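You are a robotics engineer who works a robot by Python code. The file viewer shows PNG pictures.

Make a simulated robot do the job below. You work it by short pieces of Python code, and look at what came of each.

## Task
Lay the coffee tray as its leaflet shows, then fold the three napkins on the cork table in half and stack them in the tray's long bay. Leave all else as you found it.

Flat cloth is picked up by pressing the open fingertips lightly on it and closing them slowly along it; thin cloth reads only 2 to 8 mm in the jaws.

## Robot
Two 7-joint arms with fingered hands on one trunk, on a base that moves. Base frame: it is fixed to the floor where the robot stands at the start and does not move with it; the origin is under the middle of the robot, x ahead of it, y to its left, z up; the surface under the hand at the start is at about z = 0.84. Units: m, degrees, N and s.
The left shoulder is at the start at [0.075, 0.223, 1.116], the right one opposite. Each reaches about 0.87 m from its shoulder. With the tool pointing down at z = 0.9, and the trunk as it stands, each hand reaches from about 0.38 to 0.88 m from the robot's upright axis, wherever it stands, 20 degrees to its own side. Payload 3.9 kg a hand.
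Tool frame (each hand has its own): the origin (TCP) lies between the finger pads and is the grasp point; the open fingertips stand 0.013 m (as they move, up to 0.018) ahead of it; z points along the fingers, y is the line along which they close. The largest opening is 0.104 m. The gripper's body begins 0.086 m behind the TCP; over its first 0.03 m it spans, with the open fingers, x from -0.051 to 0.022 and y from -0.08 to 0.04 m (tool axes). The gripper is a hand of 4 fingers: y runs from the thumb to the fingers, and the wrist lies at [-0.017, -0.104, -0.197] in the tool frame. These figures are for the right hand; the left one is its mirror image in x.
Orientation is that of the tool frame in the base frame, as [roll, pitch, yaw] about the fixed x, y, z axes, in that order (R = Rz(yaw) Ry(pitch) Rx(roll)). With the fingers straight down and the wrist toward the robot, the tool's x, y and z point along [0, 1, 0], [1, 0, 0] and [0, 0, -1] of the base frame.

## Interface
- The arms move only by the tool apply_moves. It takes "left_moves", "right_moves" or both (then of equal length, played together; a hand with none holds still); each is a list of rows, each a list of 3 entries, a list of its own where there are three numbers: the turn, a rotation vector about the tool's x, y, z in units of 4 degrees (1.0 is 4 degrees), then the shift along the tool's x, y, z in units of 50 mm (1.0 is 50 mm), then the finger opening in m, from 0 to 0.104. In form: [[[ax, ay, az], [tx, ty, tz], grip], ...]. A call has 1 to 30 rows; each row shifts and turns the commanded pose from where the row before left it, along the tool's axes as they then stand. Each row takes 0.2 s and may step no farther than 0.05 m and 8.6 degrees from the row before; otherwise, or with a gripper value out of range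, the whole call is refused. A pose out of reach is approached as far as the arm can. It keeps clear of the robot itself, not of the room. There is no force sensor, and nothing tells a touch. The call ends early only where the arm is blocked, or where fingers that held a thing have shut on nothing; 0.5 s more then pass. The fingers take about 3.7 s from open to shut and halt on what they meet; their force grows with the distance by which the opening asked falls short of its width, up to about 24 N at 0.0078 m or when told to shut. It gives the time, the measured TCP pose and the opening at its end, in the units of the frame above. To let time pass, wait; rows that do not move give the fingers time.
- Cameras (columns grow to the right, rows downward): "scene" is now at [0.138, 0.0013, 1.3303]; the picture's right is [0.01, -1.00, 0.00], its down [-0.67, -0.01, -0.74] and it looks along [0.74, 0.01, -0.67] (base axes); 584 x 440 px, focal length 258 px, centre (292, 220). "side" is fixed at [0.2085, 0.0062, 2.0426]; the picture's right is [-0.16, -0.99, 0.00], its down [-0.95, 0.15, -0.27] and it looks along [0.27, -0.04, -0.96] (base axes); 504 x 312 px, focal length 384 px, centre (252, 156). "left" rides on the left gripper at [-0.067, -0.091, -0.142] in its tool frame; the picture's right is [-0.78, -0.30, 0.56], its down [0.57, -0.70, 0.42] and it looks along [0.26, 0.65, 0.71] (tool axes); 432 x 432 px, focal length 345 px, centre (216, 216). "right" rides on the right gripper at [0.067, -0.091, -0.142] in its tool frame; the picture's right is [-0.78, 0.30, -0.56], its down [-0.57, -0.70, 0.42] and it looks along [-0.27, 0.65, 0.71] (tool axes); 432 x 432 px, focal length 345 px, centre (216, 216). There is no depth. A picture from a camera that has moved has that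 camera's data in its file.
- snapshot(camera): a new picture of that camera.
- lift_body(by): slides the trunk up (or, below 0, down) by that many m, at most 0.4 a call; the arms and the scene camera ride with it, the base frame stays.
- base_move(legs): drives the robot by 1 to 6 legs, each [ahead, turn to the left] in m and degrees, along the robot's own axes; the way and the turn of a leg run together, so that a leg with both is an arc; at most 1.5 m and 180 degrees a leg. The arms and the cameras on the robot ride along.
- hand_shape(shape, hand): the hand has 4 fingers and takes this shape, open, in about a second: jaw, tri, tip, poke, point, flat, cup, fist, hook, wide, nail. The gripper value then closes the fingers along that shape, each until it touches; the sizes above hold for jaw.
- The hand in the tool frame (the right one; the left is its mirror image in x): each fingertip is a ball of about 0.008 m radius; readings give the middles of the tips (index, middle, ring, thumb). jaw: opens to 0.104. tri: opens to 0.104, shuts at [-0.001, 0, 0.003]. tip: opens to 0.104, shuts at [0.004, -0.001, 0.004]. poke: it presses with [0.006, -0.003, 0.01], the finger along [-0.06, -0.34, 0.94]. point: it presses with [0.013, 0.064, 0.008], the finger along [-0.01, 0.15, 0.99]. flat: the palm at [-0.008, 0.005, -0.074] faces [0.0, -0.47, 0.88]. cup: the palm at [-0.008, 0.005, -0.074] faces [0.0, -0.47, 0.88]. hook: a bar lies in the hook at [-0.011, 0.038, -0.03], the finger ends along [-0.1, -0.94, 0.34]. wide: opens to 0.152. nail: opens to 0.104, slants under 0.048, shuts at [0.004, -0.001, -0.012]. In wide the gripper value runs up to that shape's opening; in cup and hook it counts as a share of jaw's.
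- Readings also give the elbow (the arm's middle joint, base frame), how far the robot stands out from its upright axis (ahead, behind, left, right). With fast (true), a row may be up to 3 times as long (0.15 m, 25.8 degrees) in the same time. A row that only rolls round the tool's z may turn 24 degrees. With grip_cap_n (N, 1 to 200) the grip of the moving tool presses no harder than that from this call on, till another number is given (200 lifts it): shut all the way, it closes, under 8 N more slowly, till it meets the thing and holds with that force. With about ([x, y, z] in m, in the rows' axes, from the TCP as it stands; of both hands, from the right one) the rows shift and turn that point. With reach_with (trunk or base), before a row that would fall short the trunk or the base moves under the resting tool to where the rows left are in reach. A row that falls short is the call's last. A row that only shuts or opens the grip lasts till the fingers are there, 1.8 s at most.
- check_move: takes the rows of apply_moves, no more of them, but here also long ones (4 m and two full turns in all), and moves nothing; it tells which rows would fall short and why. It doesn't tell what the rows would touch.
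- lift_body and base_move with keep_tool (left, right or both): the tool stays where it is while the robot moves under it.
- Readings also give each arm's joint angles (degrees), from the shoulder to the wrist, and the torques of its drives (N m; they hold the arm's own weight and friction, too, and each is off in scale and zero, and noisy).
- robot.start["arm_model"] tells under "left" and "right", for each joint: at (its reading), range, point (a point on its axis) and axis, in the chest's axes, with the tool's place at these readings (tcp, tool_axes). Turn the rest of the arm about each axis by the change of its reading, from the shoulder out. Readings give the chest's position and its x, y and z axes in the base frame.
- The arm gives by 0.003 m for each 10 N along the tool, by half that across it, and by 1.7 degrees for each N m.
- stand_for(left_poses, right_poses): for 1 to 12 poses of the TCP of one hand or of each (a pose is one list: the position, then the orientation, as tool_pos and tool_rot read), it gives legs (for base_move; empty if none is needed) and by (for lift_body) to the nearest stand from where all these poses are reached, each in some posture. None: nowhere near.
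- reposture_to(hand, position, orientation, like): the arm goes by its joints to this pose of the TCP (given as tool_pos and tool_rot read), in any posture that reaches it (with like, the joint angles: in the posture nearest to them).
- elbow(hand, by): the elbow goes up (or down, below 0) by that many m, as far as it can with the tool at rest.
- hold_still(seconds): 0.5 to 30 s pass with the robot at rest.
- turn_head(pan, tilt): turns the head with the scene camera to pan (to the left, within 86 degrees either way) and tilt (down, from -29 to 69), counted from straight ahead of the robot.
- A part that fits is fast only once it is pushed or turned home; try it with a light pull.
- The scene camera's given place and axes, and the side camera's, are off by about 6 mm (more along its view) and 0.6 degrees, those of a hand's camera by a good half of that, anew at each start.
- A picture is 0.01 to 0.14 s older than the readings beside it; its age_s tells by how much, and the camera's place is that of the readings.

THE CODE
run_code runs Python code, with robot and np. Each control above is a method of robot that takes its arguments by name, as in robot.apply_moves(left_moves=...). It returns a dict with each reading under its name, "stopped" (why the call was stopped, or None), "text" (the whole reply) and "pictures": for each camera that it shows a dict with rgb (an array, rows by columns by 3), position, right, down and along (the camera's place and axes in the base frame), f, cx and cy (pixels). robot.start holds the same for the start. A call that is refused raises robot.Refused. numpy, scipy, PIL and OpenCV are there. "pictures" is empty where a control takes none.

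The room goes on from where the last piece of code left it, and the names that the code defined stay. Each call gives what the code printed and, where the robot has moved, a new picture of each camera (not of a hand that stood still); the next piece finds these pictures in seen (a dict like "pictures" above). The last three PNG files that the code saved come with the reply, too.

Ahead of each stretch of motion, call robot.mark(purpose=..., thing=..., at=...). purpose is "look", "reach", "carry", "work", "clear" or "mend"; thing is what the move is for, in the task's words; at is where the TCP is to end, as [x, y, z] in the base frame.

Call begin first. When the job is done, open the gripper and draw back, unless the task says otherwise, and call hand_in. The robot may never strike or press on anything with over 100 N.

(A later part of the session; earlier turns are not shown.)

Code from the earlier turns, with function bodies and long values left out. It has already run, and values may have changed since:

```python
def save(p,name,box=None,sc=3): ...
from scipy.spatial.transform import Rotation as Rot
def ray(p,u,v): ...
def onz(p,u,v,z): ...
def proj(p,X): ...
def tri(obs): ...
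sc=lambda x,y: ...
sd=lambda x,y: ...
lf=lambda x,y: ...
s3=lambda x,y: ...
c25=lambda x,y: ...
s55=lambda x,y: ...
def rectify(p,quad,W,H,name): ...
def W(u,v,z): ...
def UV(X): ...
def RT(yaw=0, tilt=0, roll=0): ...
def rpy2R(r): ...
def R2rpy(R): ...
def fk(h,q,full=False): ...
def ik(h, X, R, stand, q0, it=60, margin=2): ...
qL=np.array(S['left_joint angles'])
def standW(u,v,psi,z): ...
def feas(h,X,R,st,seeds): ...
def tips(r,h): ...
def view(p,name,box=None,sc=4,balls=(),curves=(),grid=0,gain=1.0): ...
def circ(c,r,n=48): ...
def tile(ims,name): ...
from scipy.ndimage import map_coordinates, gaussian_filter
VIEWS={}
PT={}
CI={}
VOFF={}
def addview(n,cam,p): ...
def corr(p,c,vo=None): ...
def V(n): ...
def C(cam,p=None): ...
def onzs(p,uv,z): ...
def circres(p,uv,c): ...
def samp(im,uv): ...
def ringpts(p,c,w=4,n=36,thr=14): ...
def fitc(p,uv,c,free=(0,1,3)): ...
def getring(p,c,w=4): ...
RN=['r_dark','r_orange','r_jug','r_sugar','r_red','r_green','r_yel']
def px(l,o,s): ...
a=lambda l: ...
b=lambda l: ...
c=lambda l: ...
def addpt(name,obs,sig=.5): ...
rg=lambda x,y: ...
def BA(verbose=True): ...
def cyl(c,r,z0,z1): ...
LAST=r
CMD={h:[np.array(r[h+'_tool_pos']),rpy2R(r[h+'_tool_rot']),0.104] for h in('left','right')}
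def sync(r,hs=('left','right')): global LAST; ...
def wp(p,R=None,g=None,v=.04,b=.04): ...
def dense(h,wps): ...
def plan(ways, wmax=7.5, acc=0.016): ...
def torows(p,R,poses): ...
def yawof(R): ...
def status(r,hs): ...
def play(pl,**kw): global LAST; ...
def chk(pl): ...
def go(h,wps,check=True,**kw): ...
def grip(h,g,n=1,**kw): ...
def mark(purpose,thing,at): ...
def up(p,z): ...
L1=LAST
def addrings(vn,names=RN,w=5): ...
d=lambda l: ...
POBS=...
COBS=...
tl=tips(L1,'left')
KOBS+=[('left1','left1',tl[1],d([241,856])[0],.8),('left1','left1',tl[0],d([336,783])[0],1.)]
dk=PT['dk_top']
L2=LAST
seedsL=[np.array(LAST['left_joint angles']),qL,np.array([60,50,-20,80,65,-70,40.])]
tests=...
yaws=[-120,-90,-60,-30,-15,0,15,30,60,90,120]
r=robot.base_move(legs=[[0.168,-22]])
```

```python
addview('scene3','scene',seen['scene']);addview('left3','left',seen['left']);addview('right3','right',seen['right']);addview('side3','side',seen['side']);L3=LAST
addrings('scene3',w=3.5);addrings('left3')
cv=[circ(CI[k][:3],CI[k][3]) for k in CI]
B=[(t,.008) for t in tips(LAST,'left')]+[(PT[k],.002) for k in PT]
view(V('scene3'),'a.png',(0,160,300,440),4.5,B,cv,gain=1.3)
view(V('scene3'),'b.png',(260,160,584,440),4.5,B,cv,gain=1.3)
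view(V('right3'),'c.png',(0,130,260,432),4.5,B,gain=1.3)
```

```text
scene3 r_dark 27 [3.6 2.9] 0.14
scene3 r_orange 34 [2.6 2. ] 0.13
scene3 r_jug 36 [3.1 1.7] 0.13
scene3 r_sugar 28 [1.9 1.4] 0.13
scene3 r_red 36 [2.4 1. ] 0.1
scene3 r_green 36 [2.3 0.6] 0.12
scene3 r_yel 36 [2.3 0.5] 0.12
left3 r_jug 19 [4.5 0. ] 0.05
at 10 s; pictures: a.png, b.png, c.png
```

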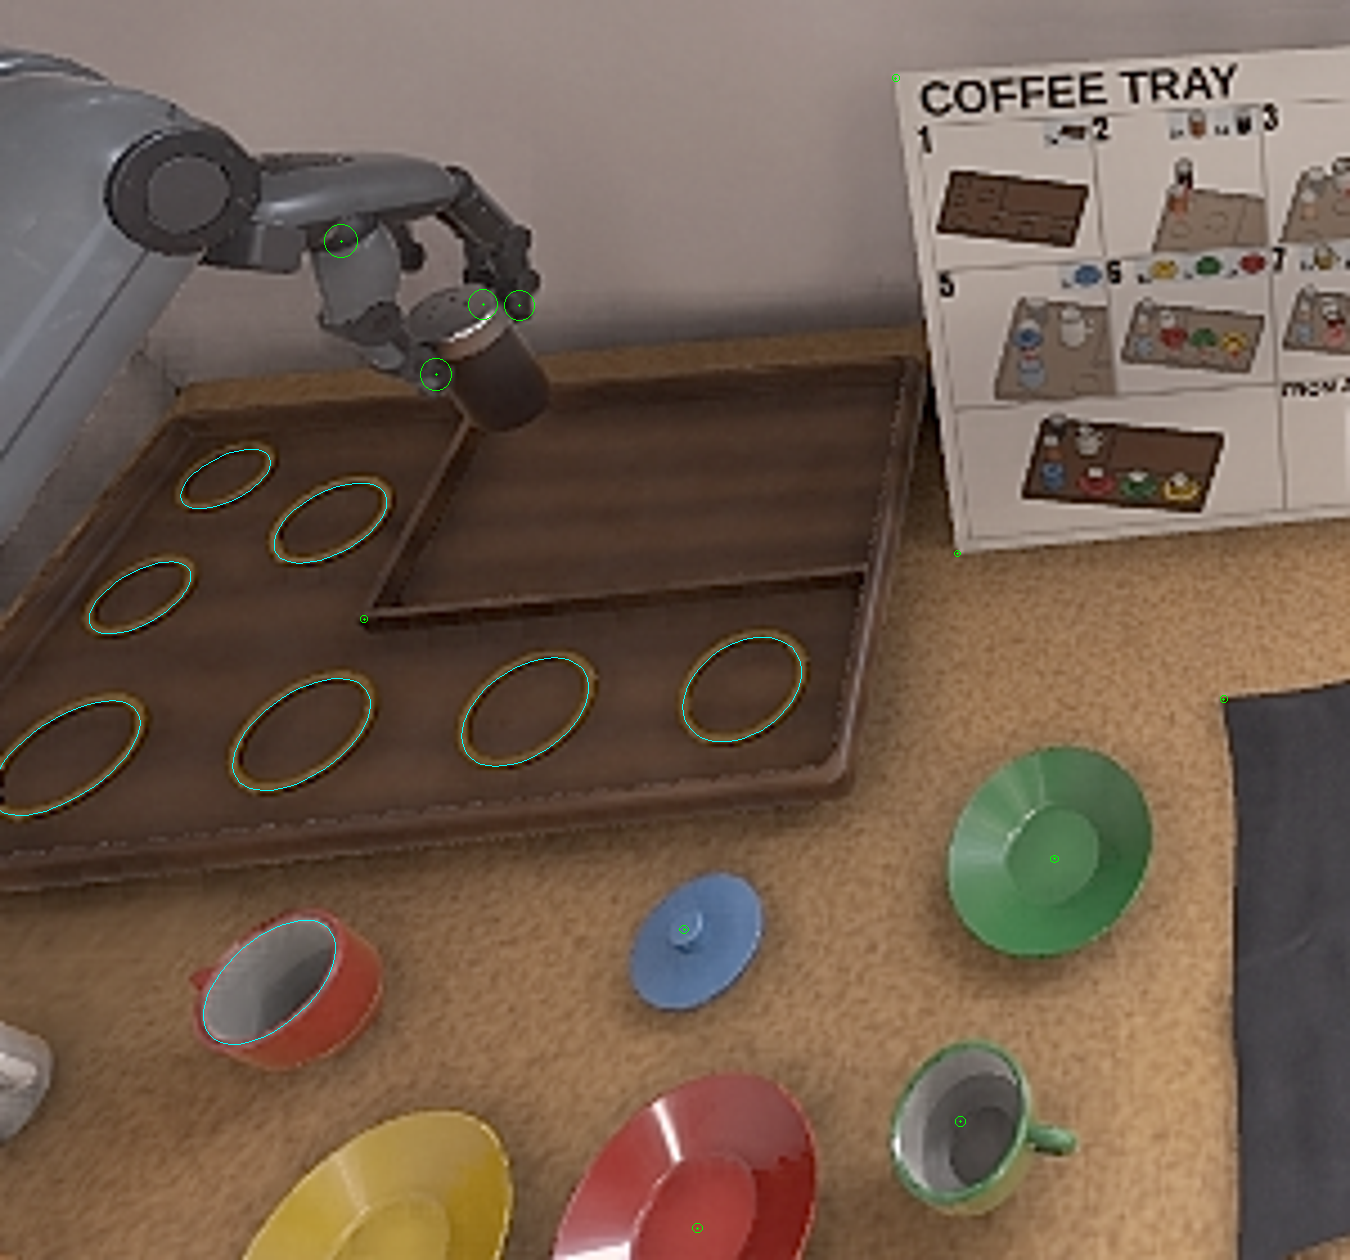

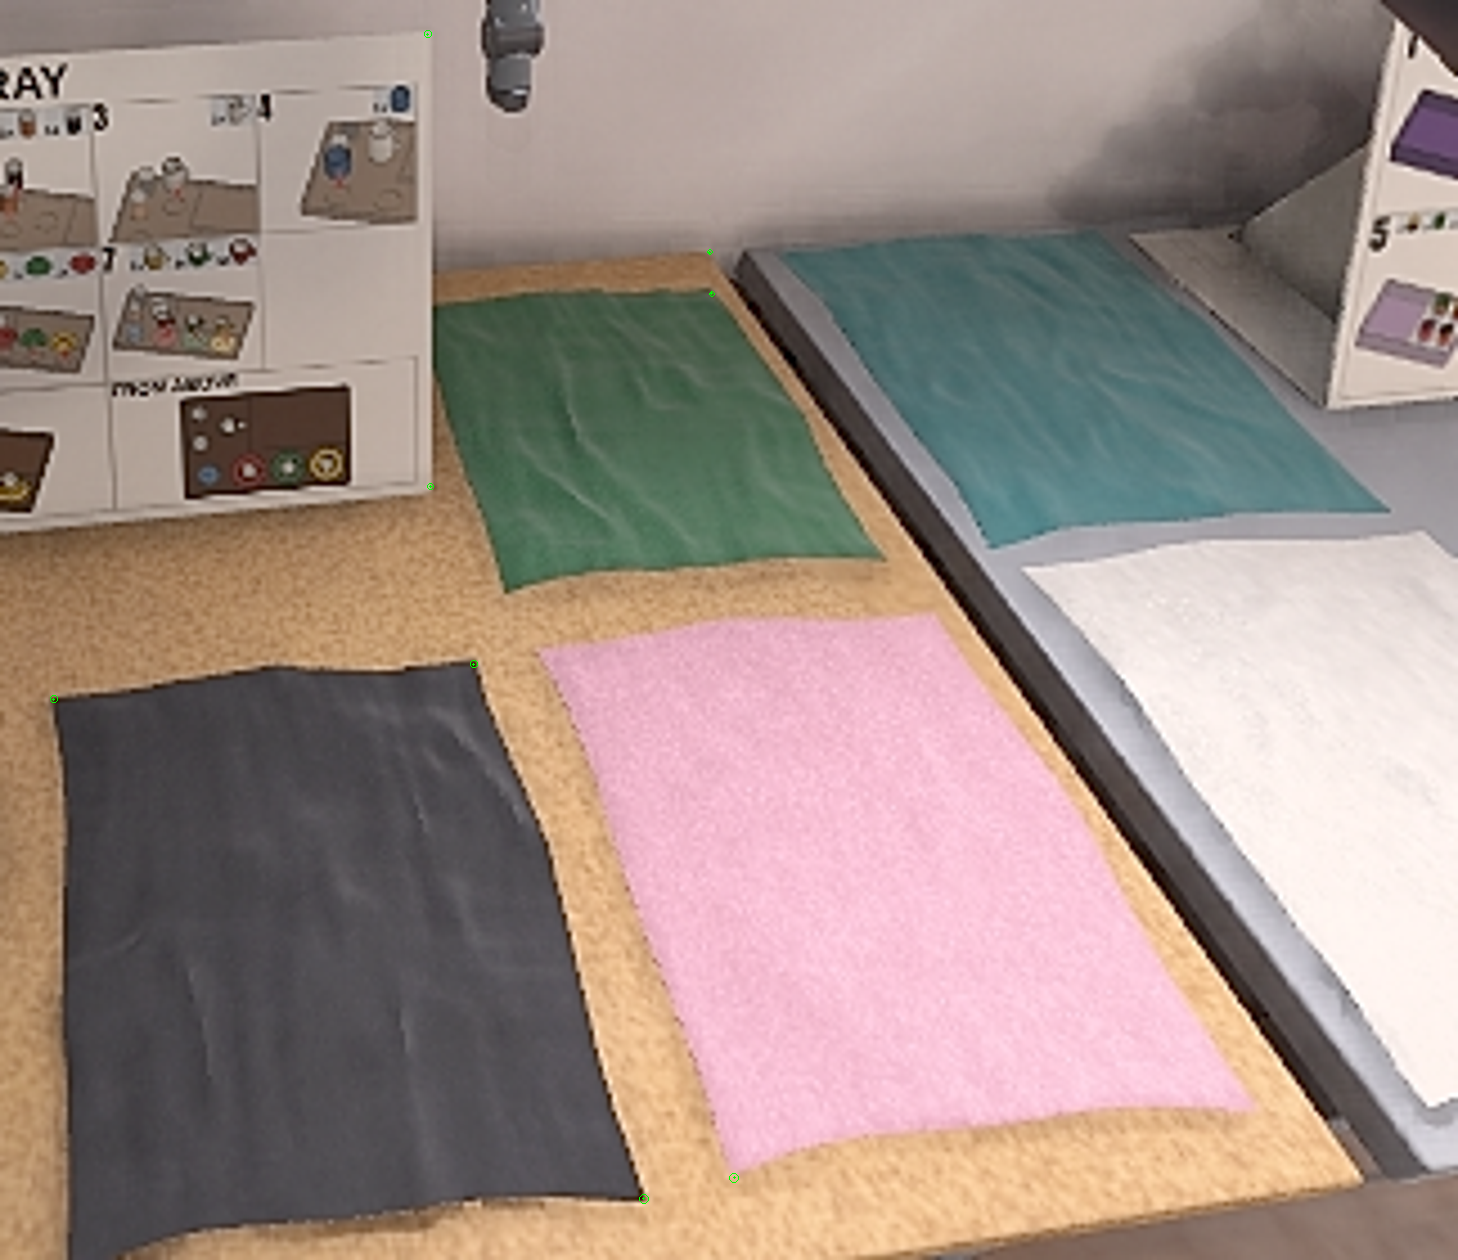

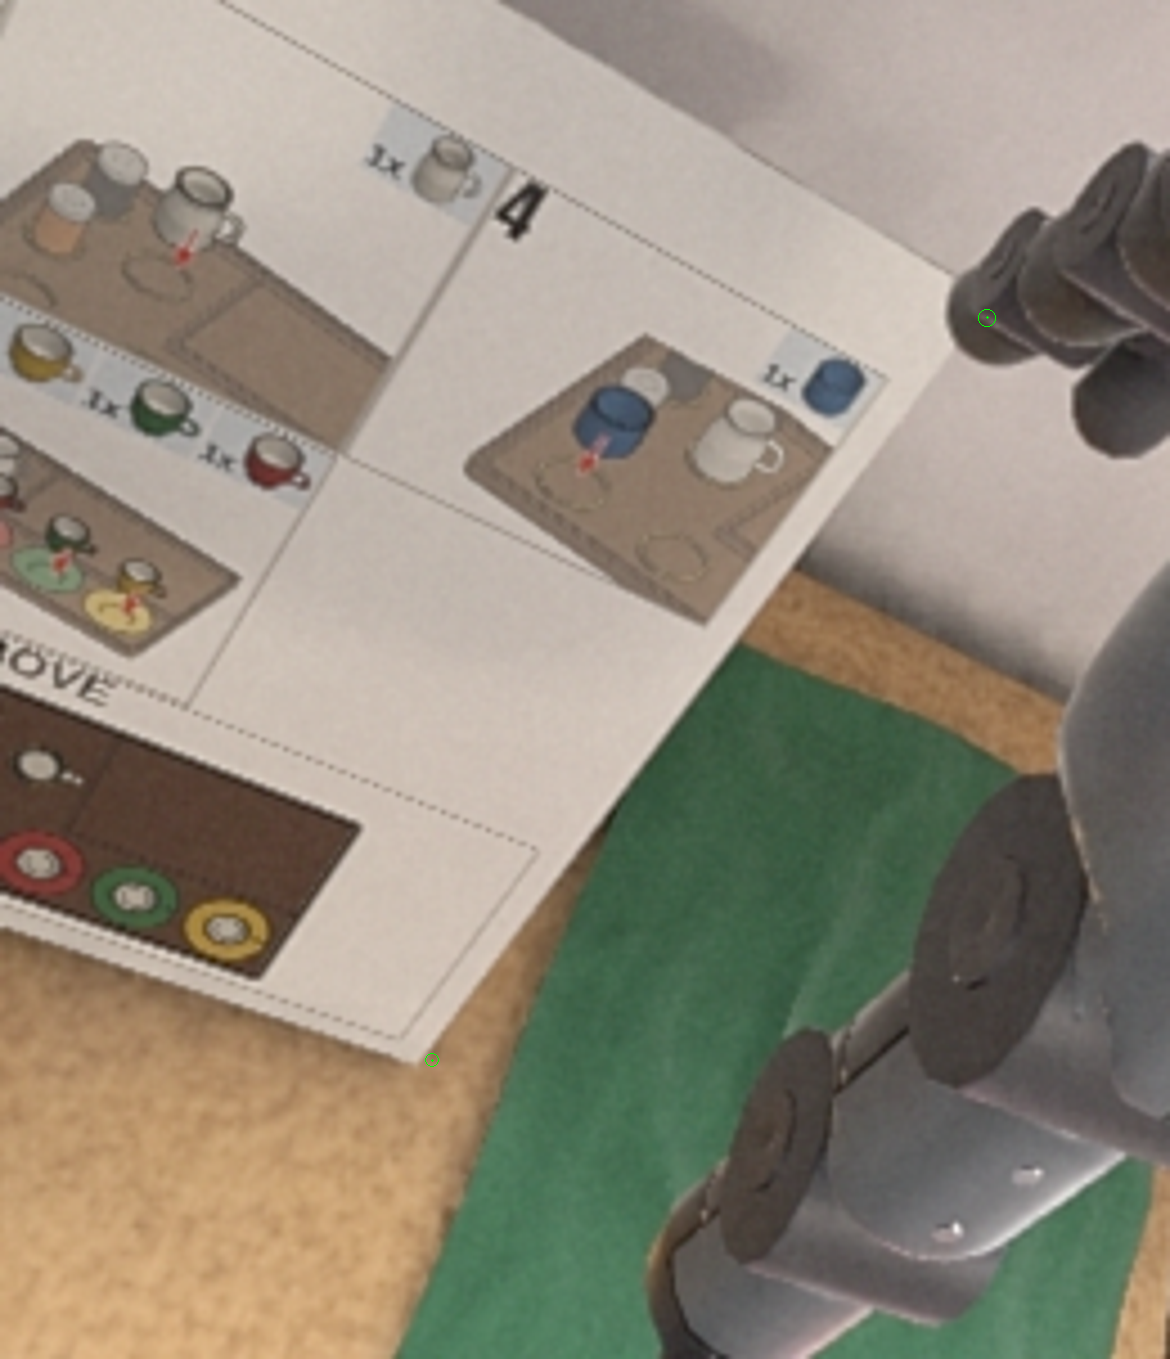

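```python
e1=lambda l:px(l,(0,160),4.5)[0];e2=lambda l:px(l,(260,160),4.5)[0];e3=lambda l:px(l,(0,130),4.5)[0]
POBS+=[('scene3','leaf_tl',e1([894,73]),.5),('scene3','leaf_bl',e1([957,553]),.5),('scene3','lid_knob',e1([685,927]),.4),('scene3','gsaucer_c',e1([1052,857]),.4),('scene3','grcup_top',e1([961,1123]),.4),('scene3','blk_bl',e1([1225,699]),.5),
('scene3','leaf_tr',e2([431,31]),.5),('scene3','leaf_br',e2([433,490]),.5),('scene3','T_br',e2([710,252]),.6),('scene3','gr_br',e2([712,290]),.6),('scene3','blk_br',e2([474,662]),.5),('scene3','blk_fr',e2([646,1199]),.5),('scene3','pink_fl',e2([735,1174]),.6),
('right3','leaf_br',e3([419,1066]),.6)]
PT['T_fr']=onz(V('side0'),1365/3,703/3,.845);POBS+=[('side0','T_fr',np.array([1365/3,703/3]),.5),('scene3','T_fr',e2([1362,1180]),.6)]
BA()
rd=CI['r_dark'][:3]
r=go('left',[wp(up(rd+W(-.02,-.03,0),.99),RT(28)),wp(up(rd,.945),RT(35),v=.025)])
```

```text
rms 0.3410611548153863
scene [-0.2772  0.1066 -0.1489] [-0.0011 -0.0026 -0.0019]
side [ 0.1301 -0.0524  0.1633] [0.0011 0.0013 0.0035]
left [-0.784  -0.0185 -0.106 ] [0.0013 0.0005 0.0001]
right [-0.2738  0.3631 -0.1461] [ 0.001  -0.0015  0.0013]
  scene0 [ 0.0132 -0.0288 -0.0101] [-0.0001 -0.0003  0.0002]
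  left0 [ 0.0005 -0.0372  0.1224] [ 0.0011  0.0009 -0.0008]
  right0 [-0.2002  0.08   -0.1875] [-0.0004 -0.0009  0.0009]
  left1 [0.0879 0.1398 0.0093] [-0.0001  0.0003 -0.    ]
  scene1 [-0. -0. -0.] [ 0.  0. -0.]
  left2 [0. 0. 0.] [ 0. -0. -0.]
  scene3 [-0.0029  0.0393  0.0111] [ 0.0003  0.0003 -0.0002]
  left3 [0.0288 0.0763 0.0534] [-0.0012  0.0012 -0.0006]
  right3 [-0.0786  0.0183 -0.0142] [-0.     -0.0012  0.0003]
or_top [0.4211 0.5138 0.918 ]
grcup_top [0.4349 0.1241 0.9013]
lid_knob [0.5338 0.2685 0.8739]
ysaucer_c [0.4211 0.3641 0.8537]
rsaucer_c [0.4234 0.2425 0.8476]
gsaucer_c [0.5548 0.0998 0.852 ]
bay_corner [0.7278 0.5007 0.8717]
T_fl [0.3491 0.7361 0.8469]
T_br [ 0.96   -0.5496  0.8469]
blk_bl [0.6344 0.0077 0.8448]
blk_br [ 0.6256 -0.2374  0.8519]
blk_fl [0.3842 0.0153 0.8469]
blk_fr [ 0.3773 -0.2305  0.85  ]
pink_fl [ 0.3811 -0.2736  0.8479]
gr_br [ 0.9184 -0.5322  0.8428]
leaf_tl [0.8979 0.1689 1.1085]
leaf_tr [ 0.8969 -0.2479  1.11  ]
leaf_bl [0.7505 0.1699 0.8472]
leaf_br [ 0.7526 -0.251   0.8479]
dk_top [0.4234 0.5754 0.9178]
T_fr [ 0.3485 -0.5459  0.8468]
r_dark [0.8555 0.65   0.8608] 0.0242
r_orange [0.7664 0.6503 0.8608] 0.0245
r_jug [0.8111 0.5638 0.8609] 0.0305
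r_sugar [0.6659 0.6286 0.8609] 0.0315
r_red [0.6656 0.5095 0.8608] 0.0317
r_green [0.6653 0.3931 0.8608] 0.0316
r_yel [0.6654 0.2769 0.8608] 0.0315
rc [0.5245 0.4337 0.898 ] 0.0244
jug [0.5036 0.5758 0.9216] 0.0266
sug [0.5335 0.6754 0.8936] 0.0272
yc [0.4234 0.6683 0.8979] 0.0262
left uv [0.8554 0.6501 0.9448] err mm [-0.1  0.1 -0.2] yaw 34.8 rot err 0.3 w 0.0342 elbow [0.4682 0.4105 1.1549] q [37.3, 54.0, -4.0, 38.1, 36.0, -53.9, 18.4]
stopped None t 13.0 chest [0.1672 0.0114 1.2607]
at 13 s; pictures: scene, left, side
```

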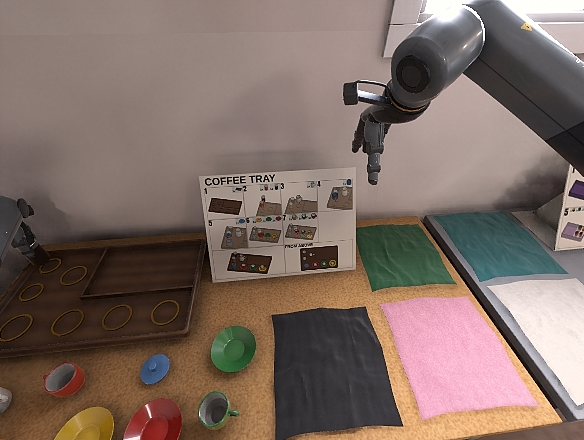

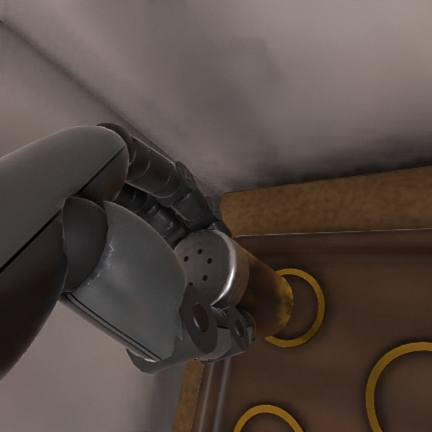

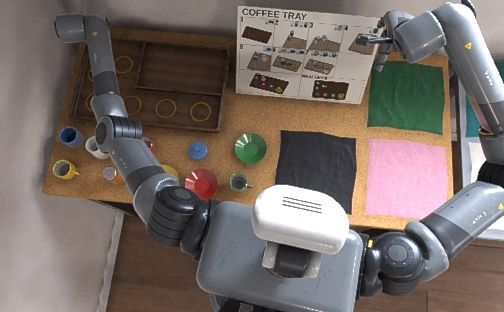

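```python
addview('left4','left',seen['left']);L4=LAST
addrings('left4',w=7)
def toolT(r,h): return np.array(r[h+'_tool_pos']),rpy2R(r[h+'_tool_rot'])
def carry(X,r0,r1,h='left'):
    p0,Ra=toolT(r0,h);p1,Rb=toolT(r1,h);return (np.asarray(X)-p0)@Ra@Rb.T+p1
dk=PT['dk_top']
cv0=cyl(dk,.021,.918,.918)[:1]+cyl(dk,.0195,.847,.847)[:1]
cv=[carry(c_,L2,L4) for c_ in cv0]+[circ(CI[k][:3],CI[k][3]) for k in RN]
tile([view(C('left'),None,(160,210,400,432),4,curves=cv,gain=1.6,grid=20),view(C('left',VIEWS['left2'][1]),None,(160,210,320,400),4,curves=cv0,gain=1.6,grid=20)],'a.png')
```

```text
at 13 s; pictures: a.png
```

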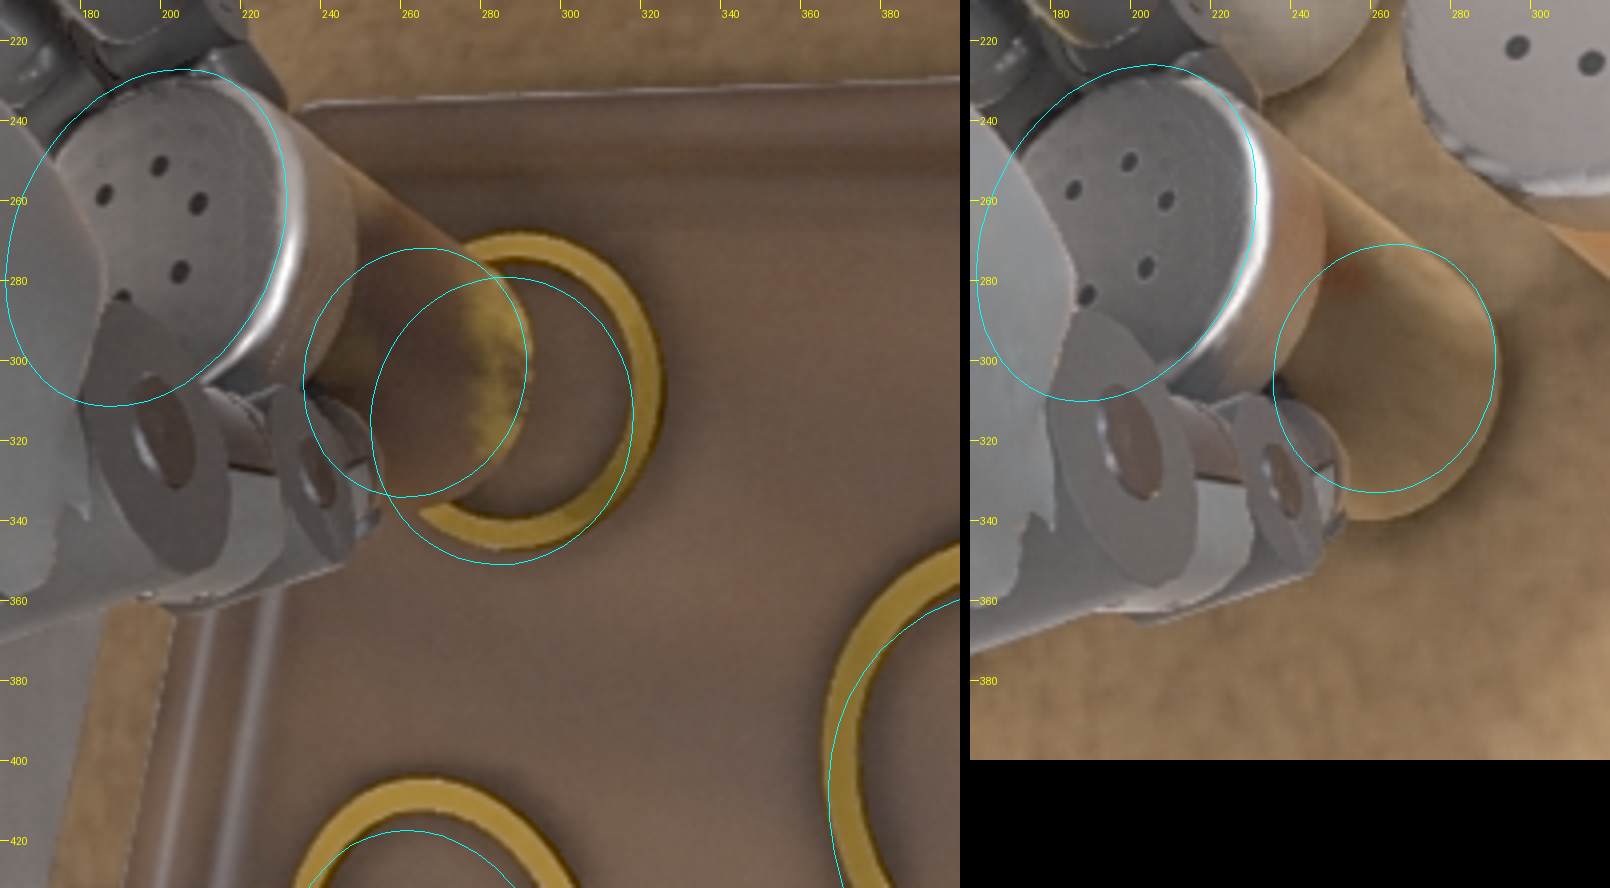

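```python
f=lambda l:px(l,(160,210),4)
p=C('left');zr=CI['r_dark'][2]
o1=f([(475,251),(520,244),(580,259),(625,303),(648,365),(645,425),(620,480),(575,520),(515,535),(465,528),(430,513)])
c1,_=fitc(p,o1,CI['r_dark'],(0,1));g=getring(p,c1,6);print('ring',UV(c1[:3]),UV(g[1][:3]),g[1][3],g[2],len(g[0]))
COBS.append(('left4','r_dark',o1,.5))
COBS.append(('left4','r_orange',f([(305,880),(335,832),(380,802),(425,794),(480,806),(530,840),(565,880)]),.6))
COBS.append(('left4','r_jug',f([(955,560),(900,598),(860,660),(842,730),(845,800),(870,870)]),.6))
print('free depth',UV(fitc(p,o1,CI['r_dark'],(0,1,2))[0][:3]))
tc,Rt=toolT(L4,'left')
top=onz(p,*f([141.5,233])[0],tc[2]+.0172);print('top-tcp',UV(top-tc))
ft=f([(520,300),(531,360),(527,420),(500,474),(460,507),(415,520)])
for rr in(.019,.0195,.02):
    c2,e=fitc(p,ft,np.r_[tc[:2],tc[2]-.054,rr],(0,1));print('foot-tcp',rr,UV(c2[:3]-tc),e)
# orange shaker's foot on the table gives the foot's radius and height
p1=V('left1');oo=px([(985,920),(1010,970),(1012,1020),(985,1070),(930,1098),(880,1102),(830,1085)],(120,0),3.5)
print(fitc(p1,oo,np.r_[PT['or_top'][:2],.847,.0195],(2,3)))
```

```text
ring [0.8606 0.6477 0.8608] [0.8608 0.6487 0.8608] 0.024761472278074046 0.17155632855475667 23
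free depth [0.8595 0.6449 0.8688]
top-tcp [0.0008 0.0003 0.0172]
foot-tcp 0.019 [-0.002  -0.0009 -0.054 ] 1.5560390845307905
foot-tcp 0.0195 [-0.0017 -0.0004 -0.054 ] 1.342408533379802
foot-tcp 0.02 [-0.0014  0.0001 -0.054 ] 1.1224381378847552
(array([0.539 , 0.3882, 0.8477, 0.021 ]), np.float64(0.3574554900467532))
at 13 s; pictures: none, as the robot has not moved
```

```python
BA(False)
def told(X,vn):
    # where a true point lies in the told frame of that hand view
    o=VIEWS[vn][1]['position'];v=VOFF[vn]
    return o+Rot.from_rotvec(-v[:3]).apply(np.asarray(X)-o-v[3:])
print(VOFF['left4'],UV(CI['r_dark'][:3]),CI['r_dark'][3]);t=told(CI['r_dark'][:3],'left4');print(UV(t))
tg=t+W(.0012,0,0)
r=go('left',[wp(up(tg,t[2]+.059),RT(35),v=.015)])
p=C('left');g=getring(p,np.r_[t,.0244],6);print(UV(g[1][:3]),g[1][3],g[2],len(g[0])) if g else print('no ring')
```

```text
[ 0.0004  0.0022 -0.001  -0.0025  0.0021 -0.0008] [0.8576 0.6499 0.8603] 0.024621642164382368
[0.861  0.6486 0.8612]
left uv [0.8615 0.6487 0.9201] err mm [-0.8  0.1 -0.1] yaw 34.8 rot err 0.3 w 0.0342 elbow [0.4893 0.393  1.1649] q [43.1, 51.7, -7.5, 27.0, 37.0, -47.9, 15.4]
stopped None t 14.1 chest [0.1672 0.0115 1.2607]
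[0.8609 0.649  0.8612] 0.024639142324841806 0.18724286478240967 23
at 14 s; pictures: scene, left, side
```

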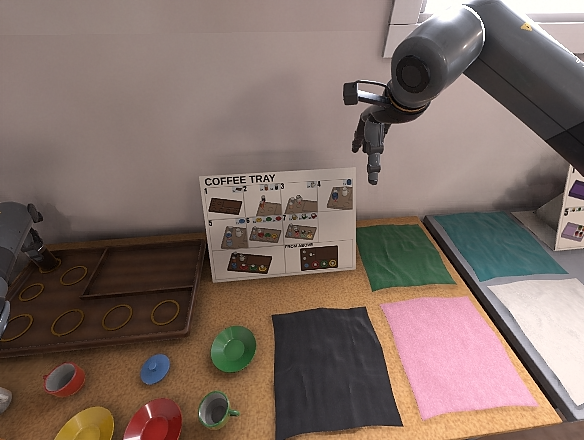

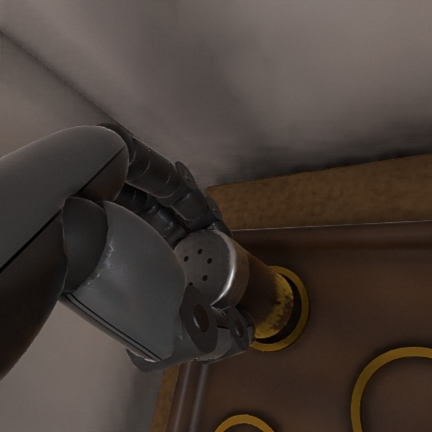

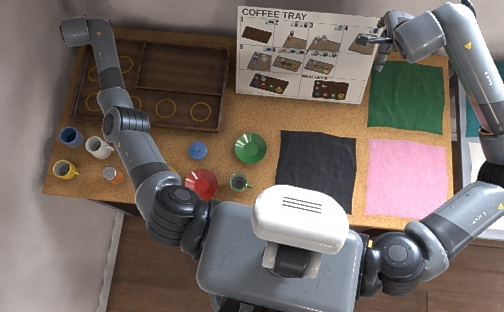

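```python
tq0=np.array(LAST['left_joint torques']);im0=view(C('left'),None,(160,210,340,390),4,gain=1.6)
r=go('left',[wp(W(.8628,.649,.911),RT(35),v=.006)])
print(np.array(r['left_joint torques'])-tq0,r['left_fingertips'])
s=robot.snapshot(camera='left');p=C('left',s['pictures']['left'])
g=getring(p,np.r_[t,.0244],6);print(UV(g[1][:3]),g[1][3],g[2],len(g[0])) if g else print('no ring')
tile([im0,view(p,None,(160,210,340,390),4,gain=1.6)],'a.png')
```

```text
left uv [0.8622 0.6489 0.9122] err mm [-0.6 -0.1  1.2] yaw 34.8 rot err 0.2 w 0.0328 elbow [0.4999 0.3855 1.1719] q [46.3, 51.3, -11.8, 21.3, 40.4, -44.9, 13.7]
stopped None t 14.9 chest [0.1671 0.0113 1.2596]
[-0.47 -0.77 -0.46 -0.52 -0.02 -0.03 -0.02] [[-0.0098, 0.0238, 0.0044], [0.0113, 0.0237, 0.0045], [0.0301, -0.0052, -0.0628], [0.0016, -0.0266, 0.0027]]
[0.8613 0.6485 0.8612] 0.02478201178501738 0.42397982259037154 14
at 15 s; pictures: scene, left, side, a.png
```

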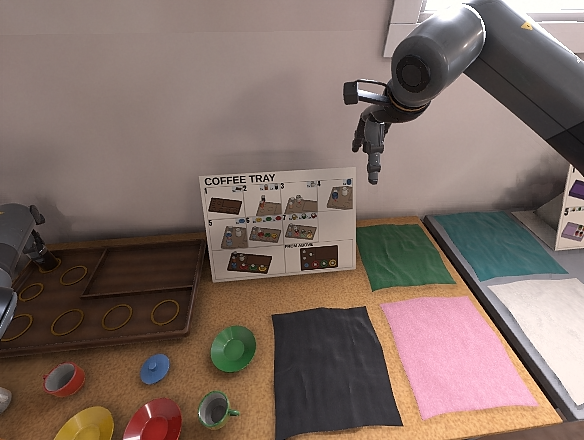

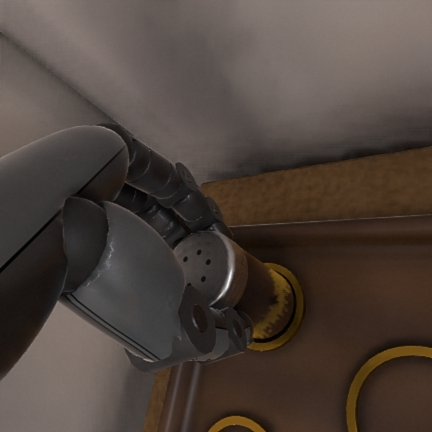

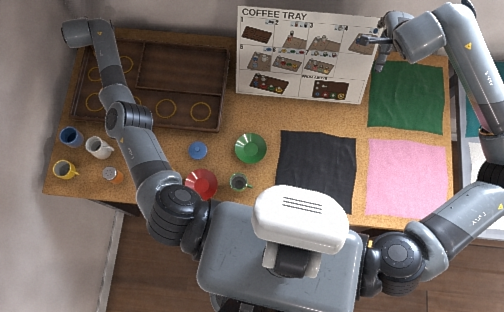

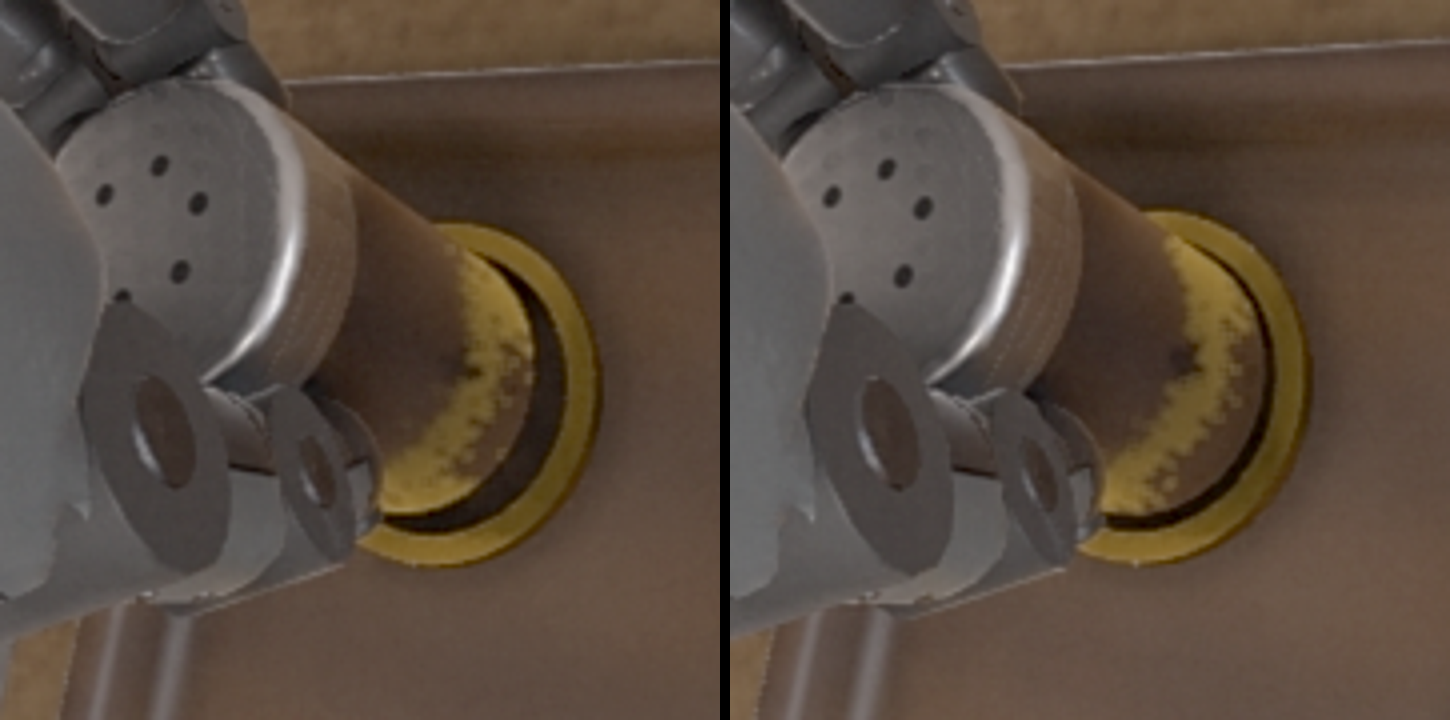

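```python
hj=tri([(V('left1'),*d([575,570])[0]),(V('left0'),*b([520,560])[0])]);print('jug handle',UV(hj[0]),hj[1])
hj2=tri([(V('left1'),*d([600,635])[0]),(V('left0'),*b([580,630])[0])]);print('jug handle',UV(hj2[0]),hj2[1])
ot=PT['or_top'];here=CMD['left'][0].copy()
mark('clear','dark shaker',up(here,.97))
r=grip('left',.054)
mark('reach','orange shaker',up(ot,.90))
r=go('left',[wp(up(here,.985),RT(35),v=.03,b=.03),wp(up(ot,1.0),RT(-10),.054),wp(up(ot,.945),RT(-10),.054,v=.025)])
```

```text
jug handle [0.5047 0.5274 0.9025] [[-2.0, -1.3], [1.2, 1.0]]
jug handle [0.5055 0.5315 0.8774] [[-0.3, -0.2], [0.1, 0.1]]
left uv [0.8622 0.6491 0.9119] err mm [-0.6  0.1  0.9] yaw 34.8 rot err 0.3 w 0.054 elbow [0.4996 0.3854 1.1728] q [46.4, 51.3, -11.8, 21.1, 40.5, -44.9, 13.6]
stopped None t 16.2 chest [0.1673 0.0112 1.2596]
left uv [0.4228 0.5142 0.9449] err mm [ 0.2 -0.1 -0.1] yaw -9.7 rot err 0.3 w 0.0544 elbow [0.0751 0.3128 1.0532] q [-43.1, 12.2, 56.2, 134.1, 69.7, -82.9, -36.9]
stopped None t 20.2 chest [0.1671 0.0114 1.2606]
at 20 s; pictures: scene, left, side
```

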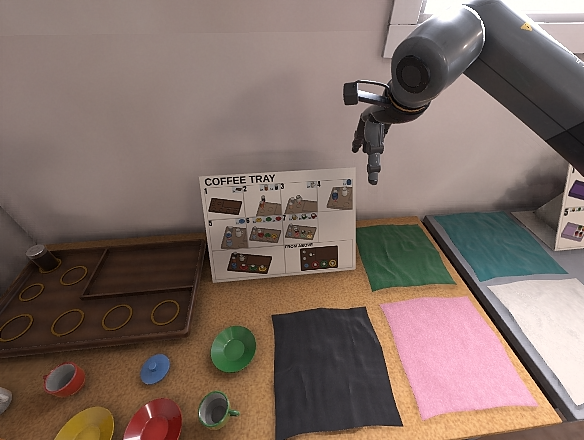

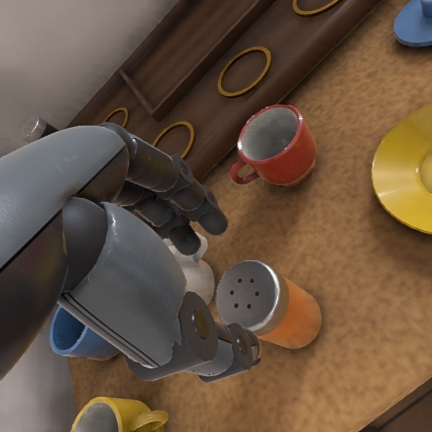

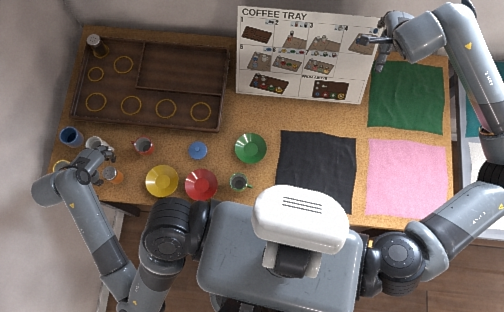

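```python
addview('left5','left',seen['left']);L5=LAST
from scipy import ndimage as ndi
def holes(p,X,R=26):
    u,v=proj(p,X);g=p['rgb'].astype(float).mean(2);dg=ndi.median_filter(g,11)-gaussian_filter(g,.7)
    yy,xx=np.mgrid[:g.shape[0],:g.shape[1]];m=(dg>18)&((xx-u)**2+(yy-v)**2<R*R)
    lab,n=ndi.label(m);cs=[np.array(ndi.center_of_mass(dg,lab,i))[::-1]+.5 for i in range(1,n+1) if 6<=(lab==i).sum()<60]
    return np.array(cs)
p=V('left5');hs_=holes(p,ot,22);print(hs_)
X=onzs(p,hs_,ot[2]).mean(0);print(UV(X),UV(ot))
addrings('left5',w=6)
cv=cyl(ot,.021,.847,.918)+[circ(CI[k][:3],CI[k][3]) for k in CI]
view(p,'a.png',None,3,[(t_,.008) for t_ in tips(LAST,'left')],cv,gain=1.3)
view(C('scene'),'b.png',(10,230,100,310),10,curves=cyl(CI['r_dark'],.021,.858,.929),gain=1.6)
```

```text
[[239.9467 280.7825]
 [252.1043 280.8788]
 [231.9411 292.6807]
 [257.1062 293.8814]
 [236.2261 305.6625]
 [249.0649 306.373 ]]
[0.4218 0.5141 0.9172] [0.4226 0.5144 0.9172]
left5 r_jug 16 [-1.5  2.7] 0.1
left5 r_red 21 [-1.5  0.8] 0.1
left5 r_green 36 [-1.7  1.1] 0.13
at 20 s; pictures: a.png, b.png
```

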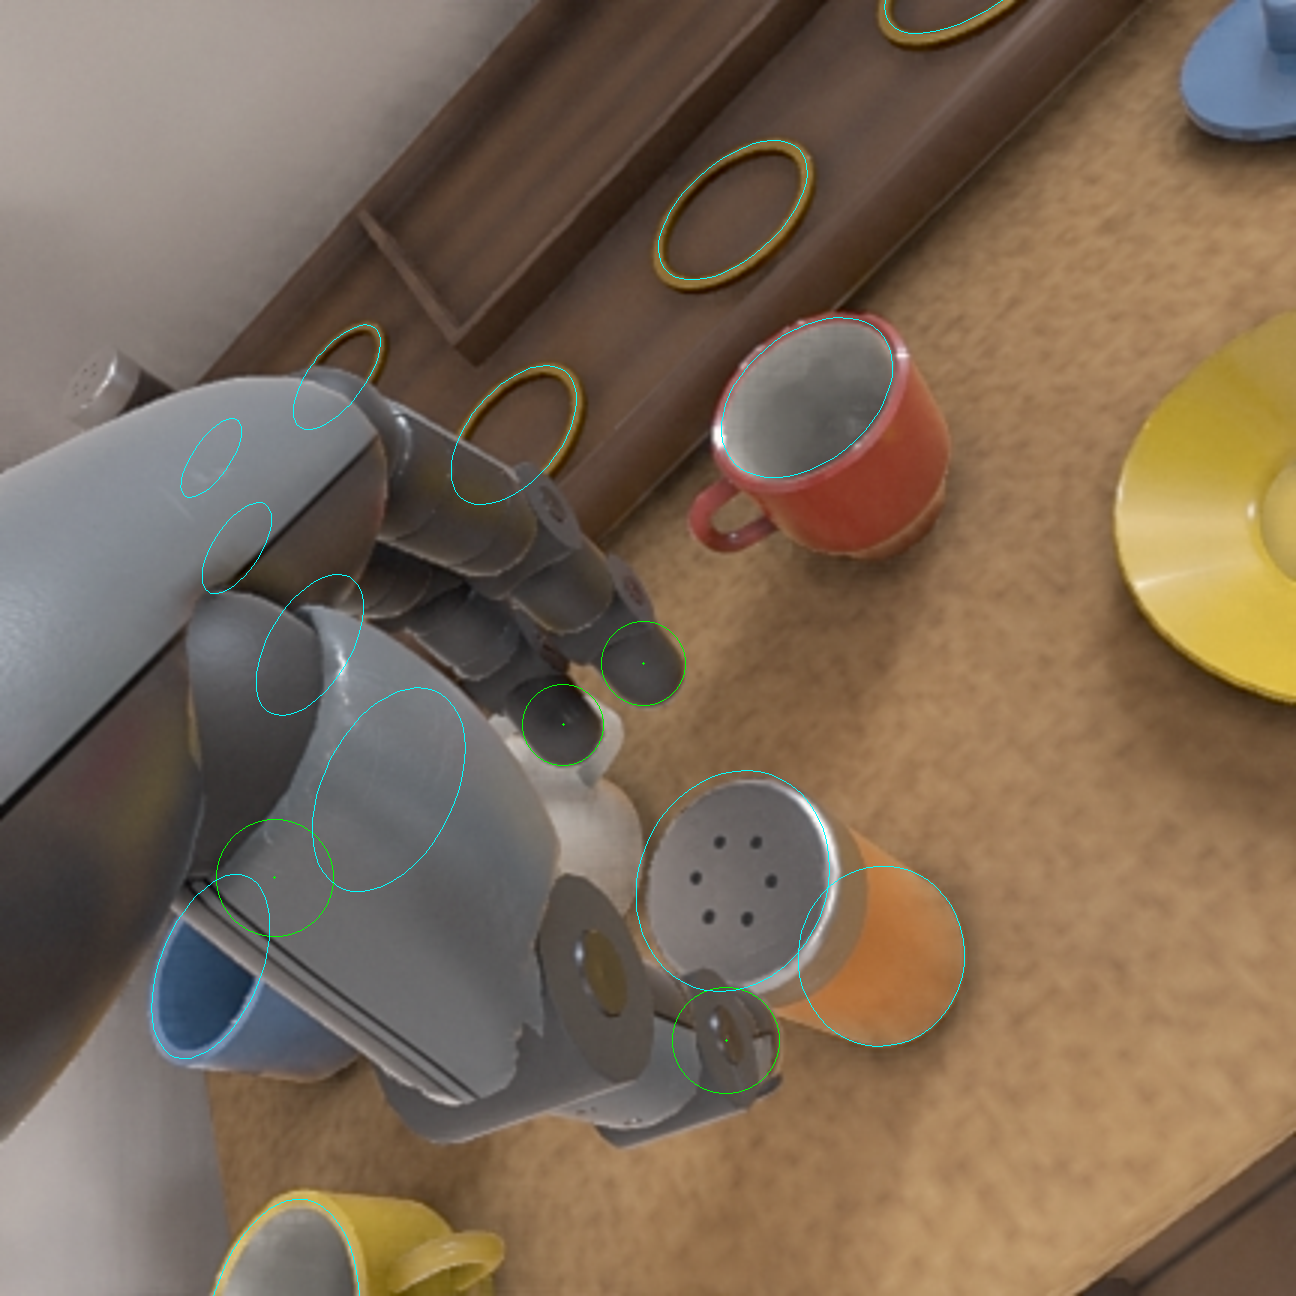

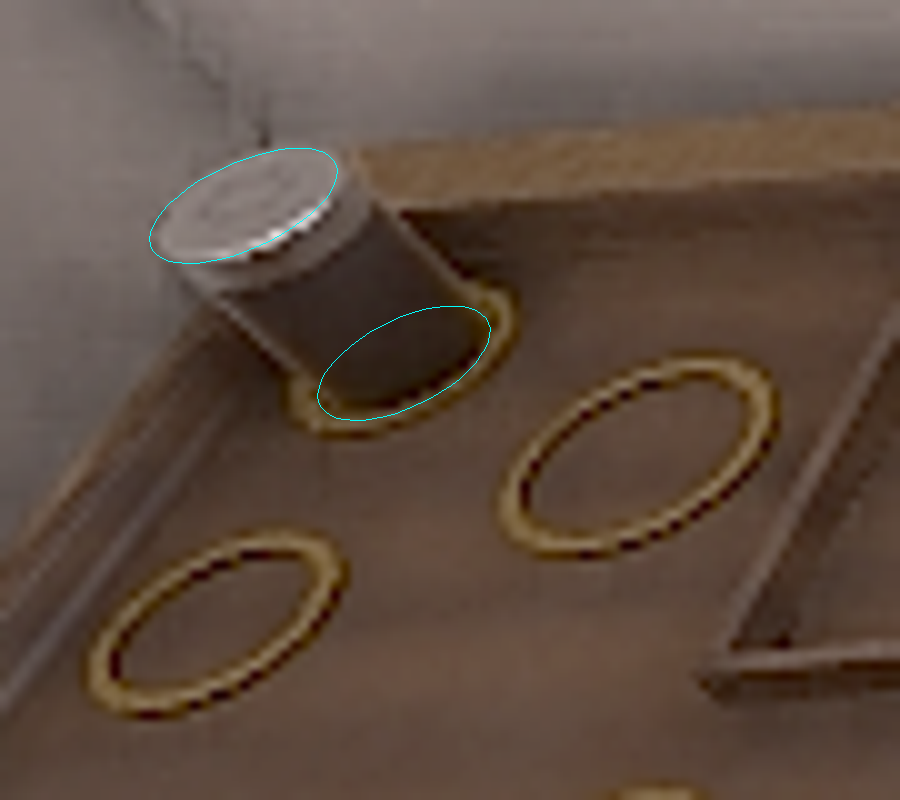

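```python
POBS.append(('left5','or_top',hs_.mean(0),.4))
r=go('left',[wp(up(X,.9005),RT(-10),.054,v=.02)])
r=grip('left',0.0,1,grip_cap_n=10);G0=r;print(r['left_fingertips'])
ro=CI['r_orange'][:3]+W(.0035,-.001,0)
mark('carry','orange shaker',up(ro,.912))
r=go('left',[wp(up(X,1.01),RT(-10),v=.03,b=.03),wp(up(ro,1.01),RT(30),b=.05),wp(up(ro,.928),RT(30),v=.025)])
```

```text
left uv [0.4222 0.5137 0.9006] err mm [ 0.4 -0.3  0.1] yaw -9.7 rot err 0.4 w 0.0544 elbow [0.0769 0.2988 1.046 ] q [-42.6, 9.5, 51.5, 130.1, 65.8, -78.5, -41.7]
stopped None t 21.1 chest [0.1671 0.0113 1.2606]
left uv [0.422  0.5138 0.9007] err mm [ 0.2 -0.3  0.2] yaw -9.7 rot err 0.3 w 0.0325 elbow [0.0769 0.2988 1.046 ] q [-42.7, 9.5, 51.5, 130.1, 65.8, -78.5, -41.6]
stopped None t 22.6 chest [0.1671 0.0113 1.2606]
[[-0.009, 0.0241, 0.0039], [0.0106, 0.0235, 0.0035], [0.0298, -0.0067, -0.0589], [0.001, -0.0284, 0.0032]]
left uv [0.7728 0.6505 0.9284] err mm [0.2 0.9 0.4] yaw 30.0 rot err 0.2 w 0.0328 elbow [0.3725 0.4356 1.0921] q [11.4, 50.1, 16.8, 67.8, 33.4, -61.6, 14.7]
stopped None t 27.1 chest [0.1673 0.0116 1.2606]
at 27 s; pictures: scene, left, side
```

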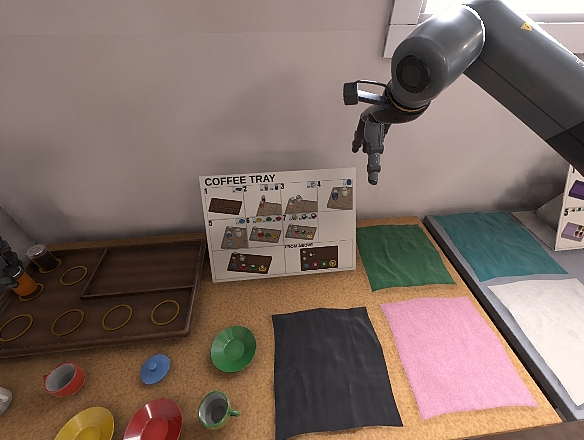

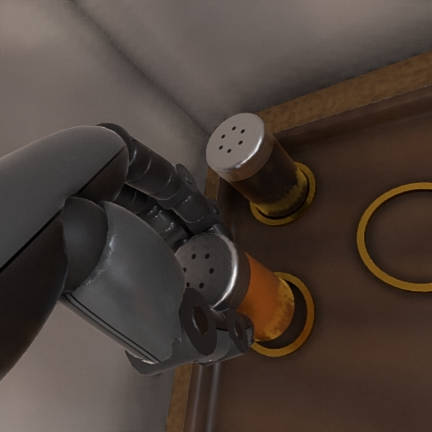

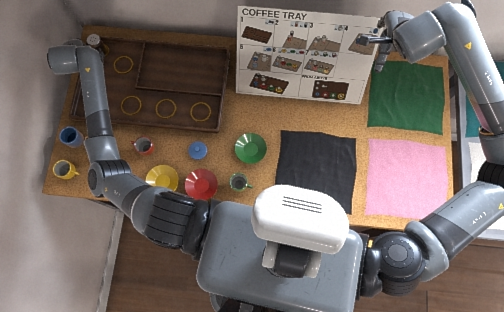

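```python
addview('left6','left',seen['left']);L6=LAST;p=C('left');tc,Rt=toolT(LAST,'left')
addrings('left6',['r_orange','r_jug','r_dark'],w=7)
g=getring(p,np.r_[ro,.0244],6);print('ring',UV(g[1][:3]),g[1][3],g[2],len(g[0]))
hs_=holes(p,CI['r_dark'][:3]+[0,0,.069],22);print(hs_,UV(onzs(p,hs_,.9285).mean(0)))
view(p,'a.png',(160,100,432,380),5,[(W(0,0,0),.001)],[circ(g[1][:3],g[1][3]),circ(tc+[0,0,-.0535],.0205),circ(tc+[0,0,.017],.0195)],grid=20,gain=1.6)
```

```text
left6 r_orange 20 [ 1.6 -0.1] 0.15
left6 r_jug 21 [1.8 0. ] 0.09
ring [0.7707 0.6506 0.8599] 0.02467322576415129 0.12887757501998118 19
[[233.9837 128.3858]
 [242.7273 131.3463]
 [223.309  136.4959]
 [240.4877 142.631 ]
 [220.9797 147.5971]
 [229.2655 150.9069]] [0.8621 0.6524 0.9285]
at 27 s; pictures: a.png
```

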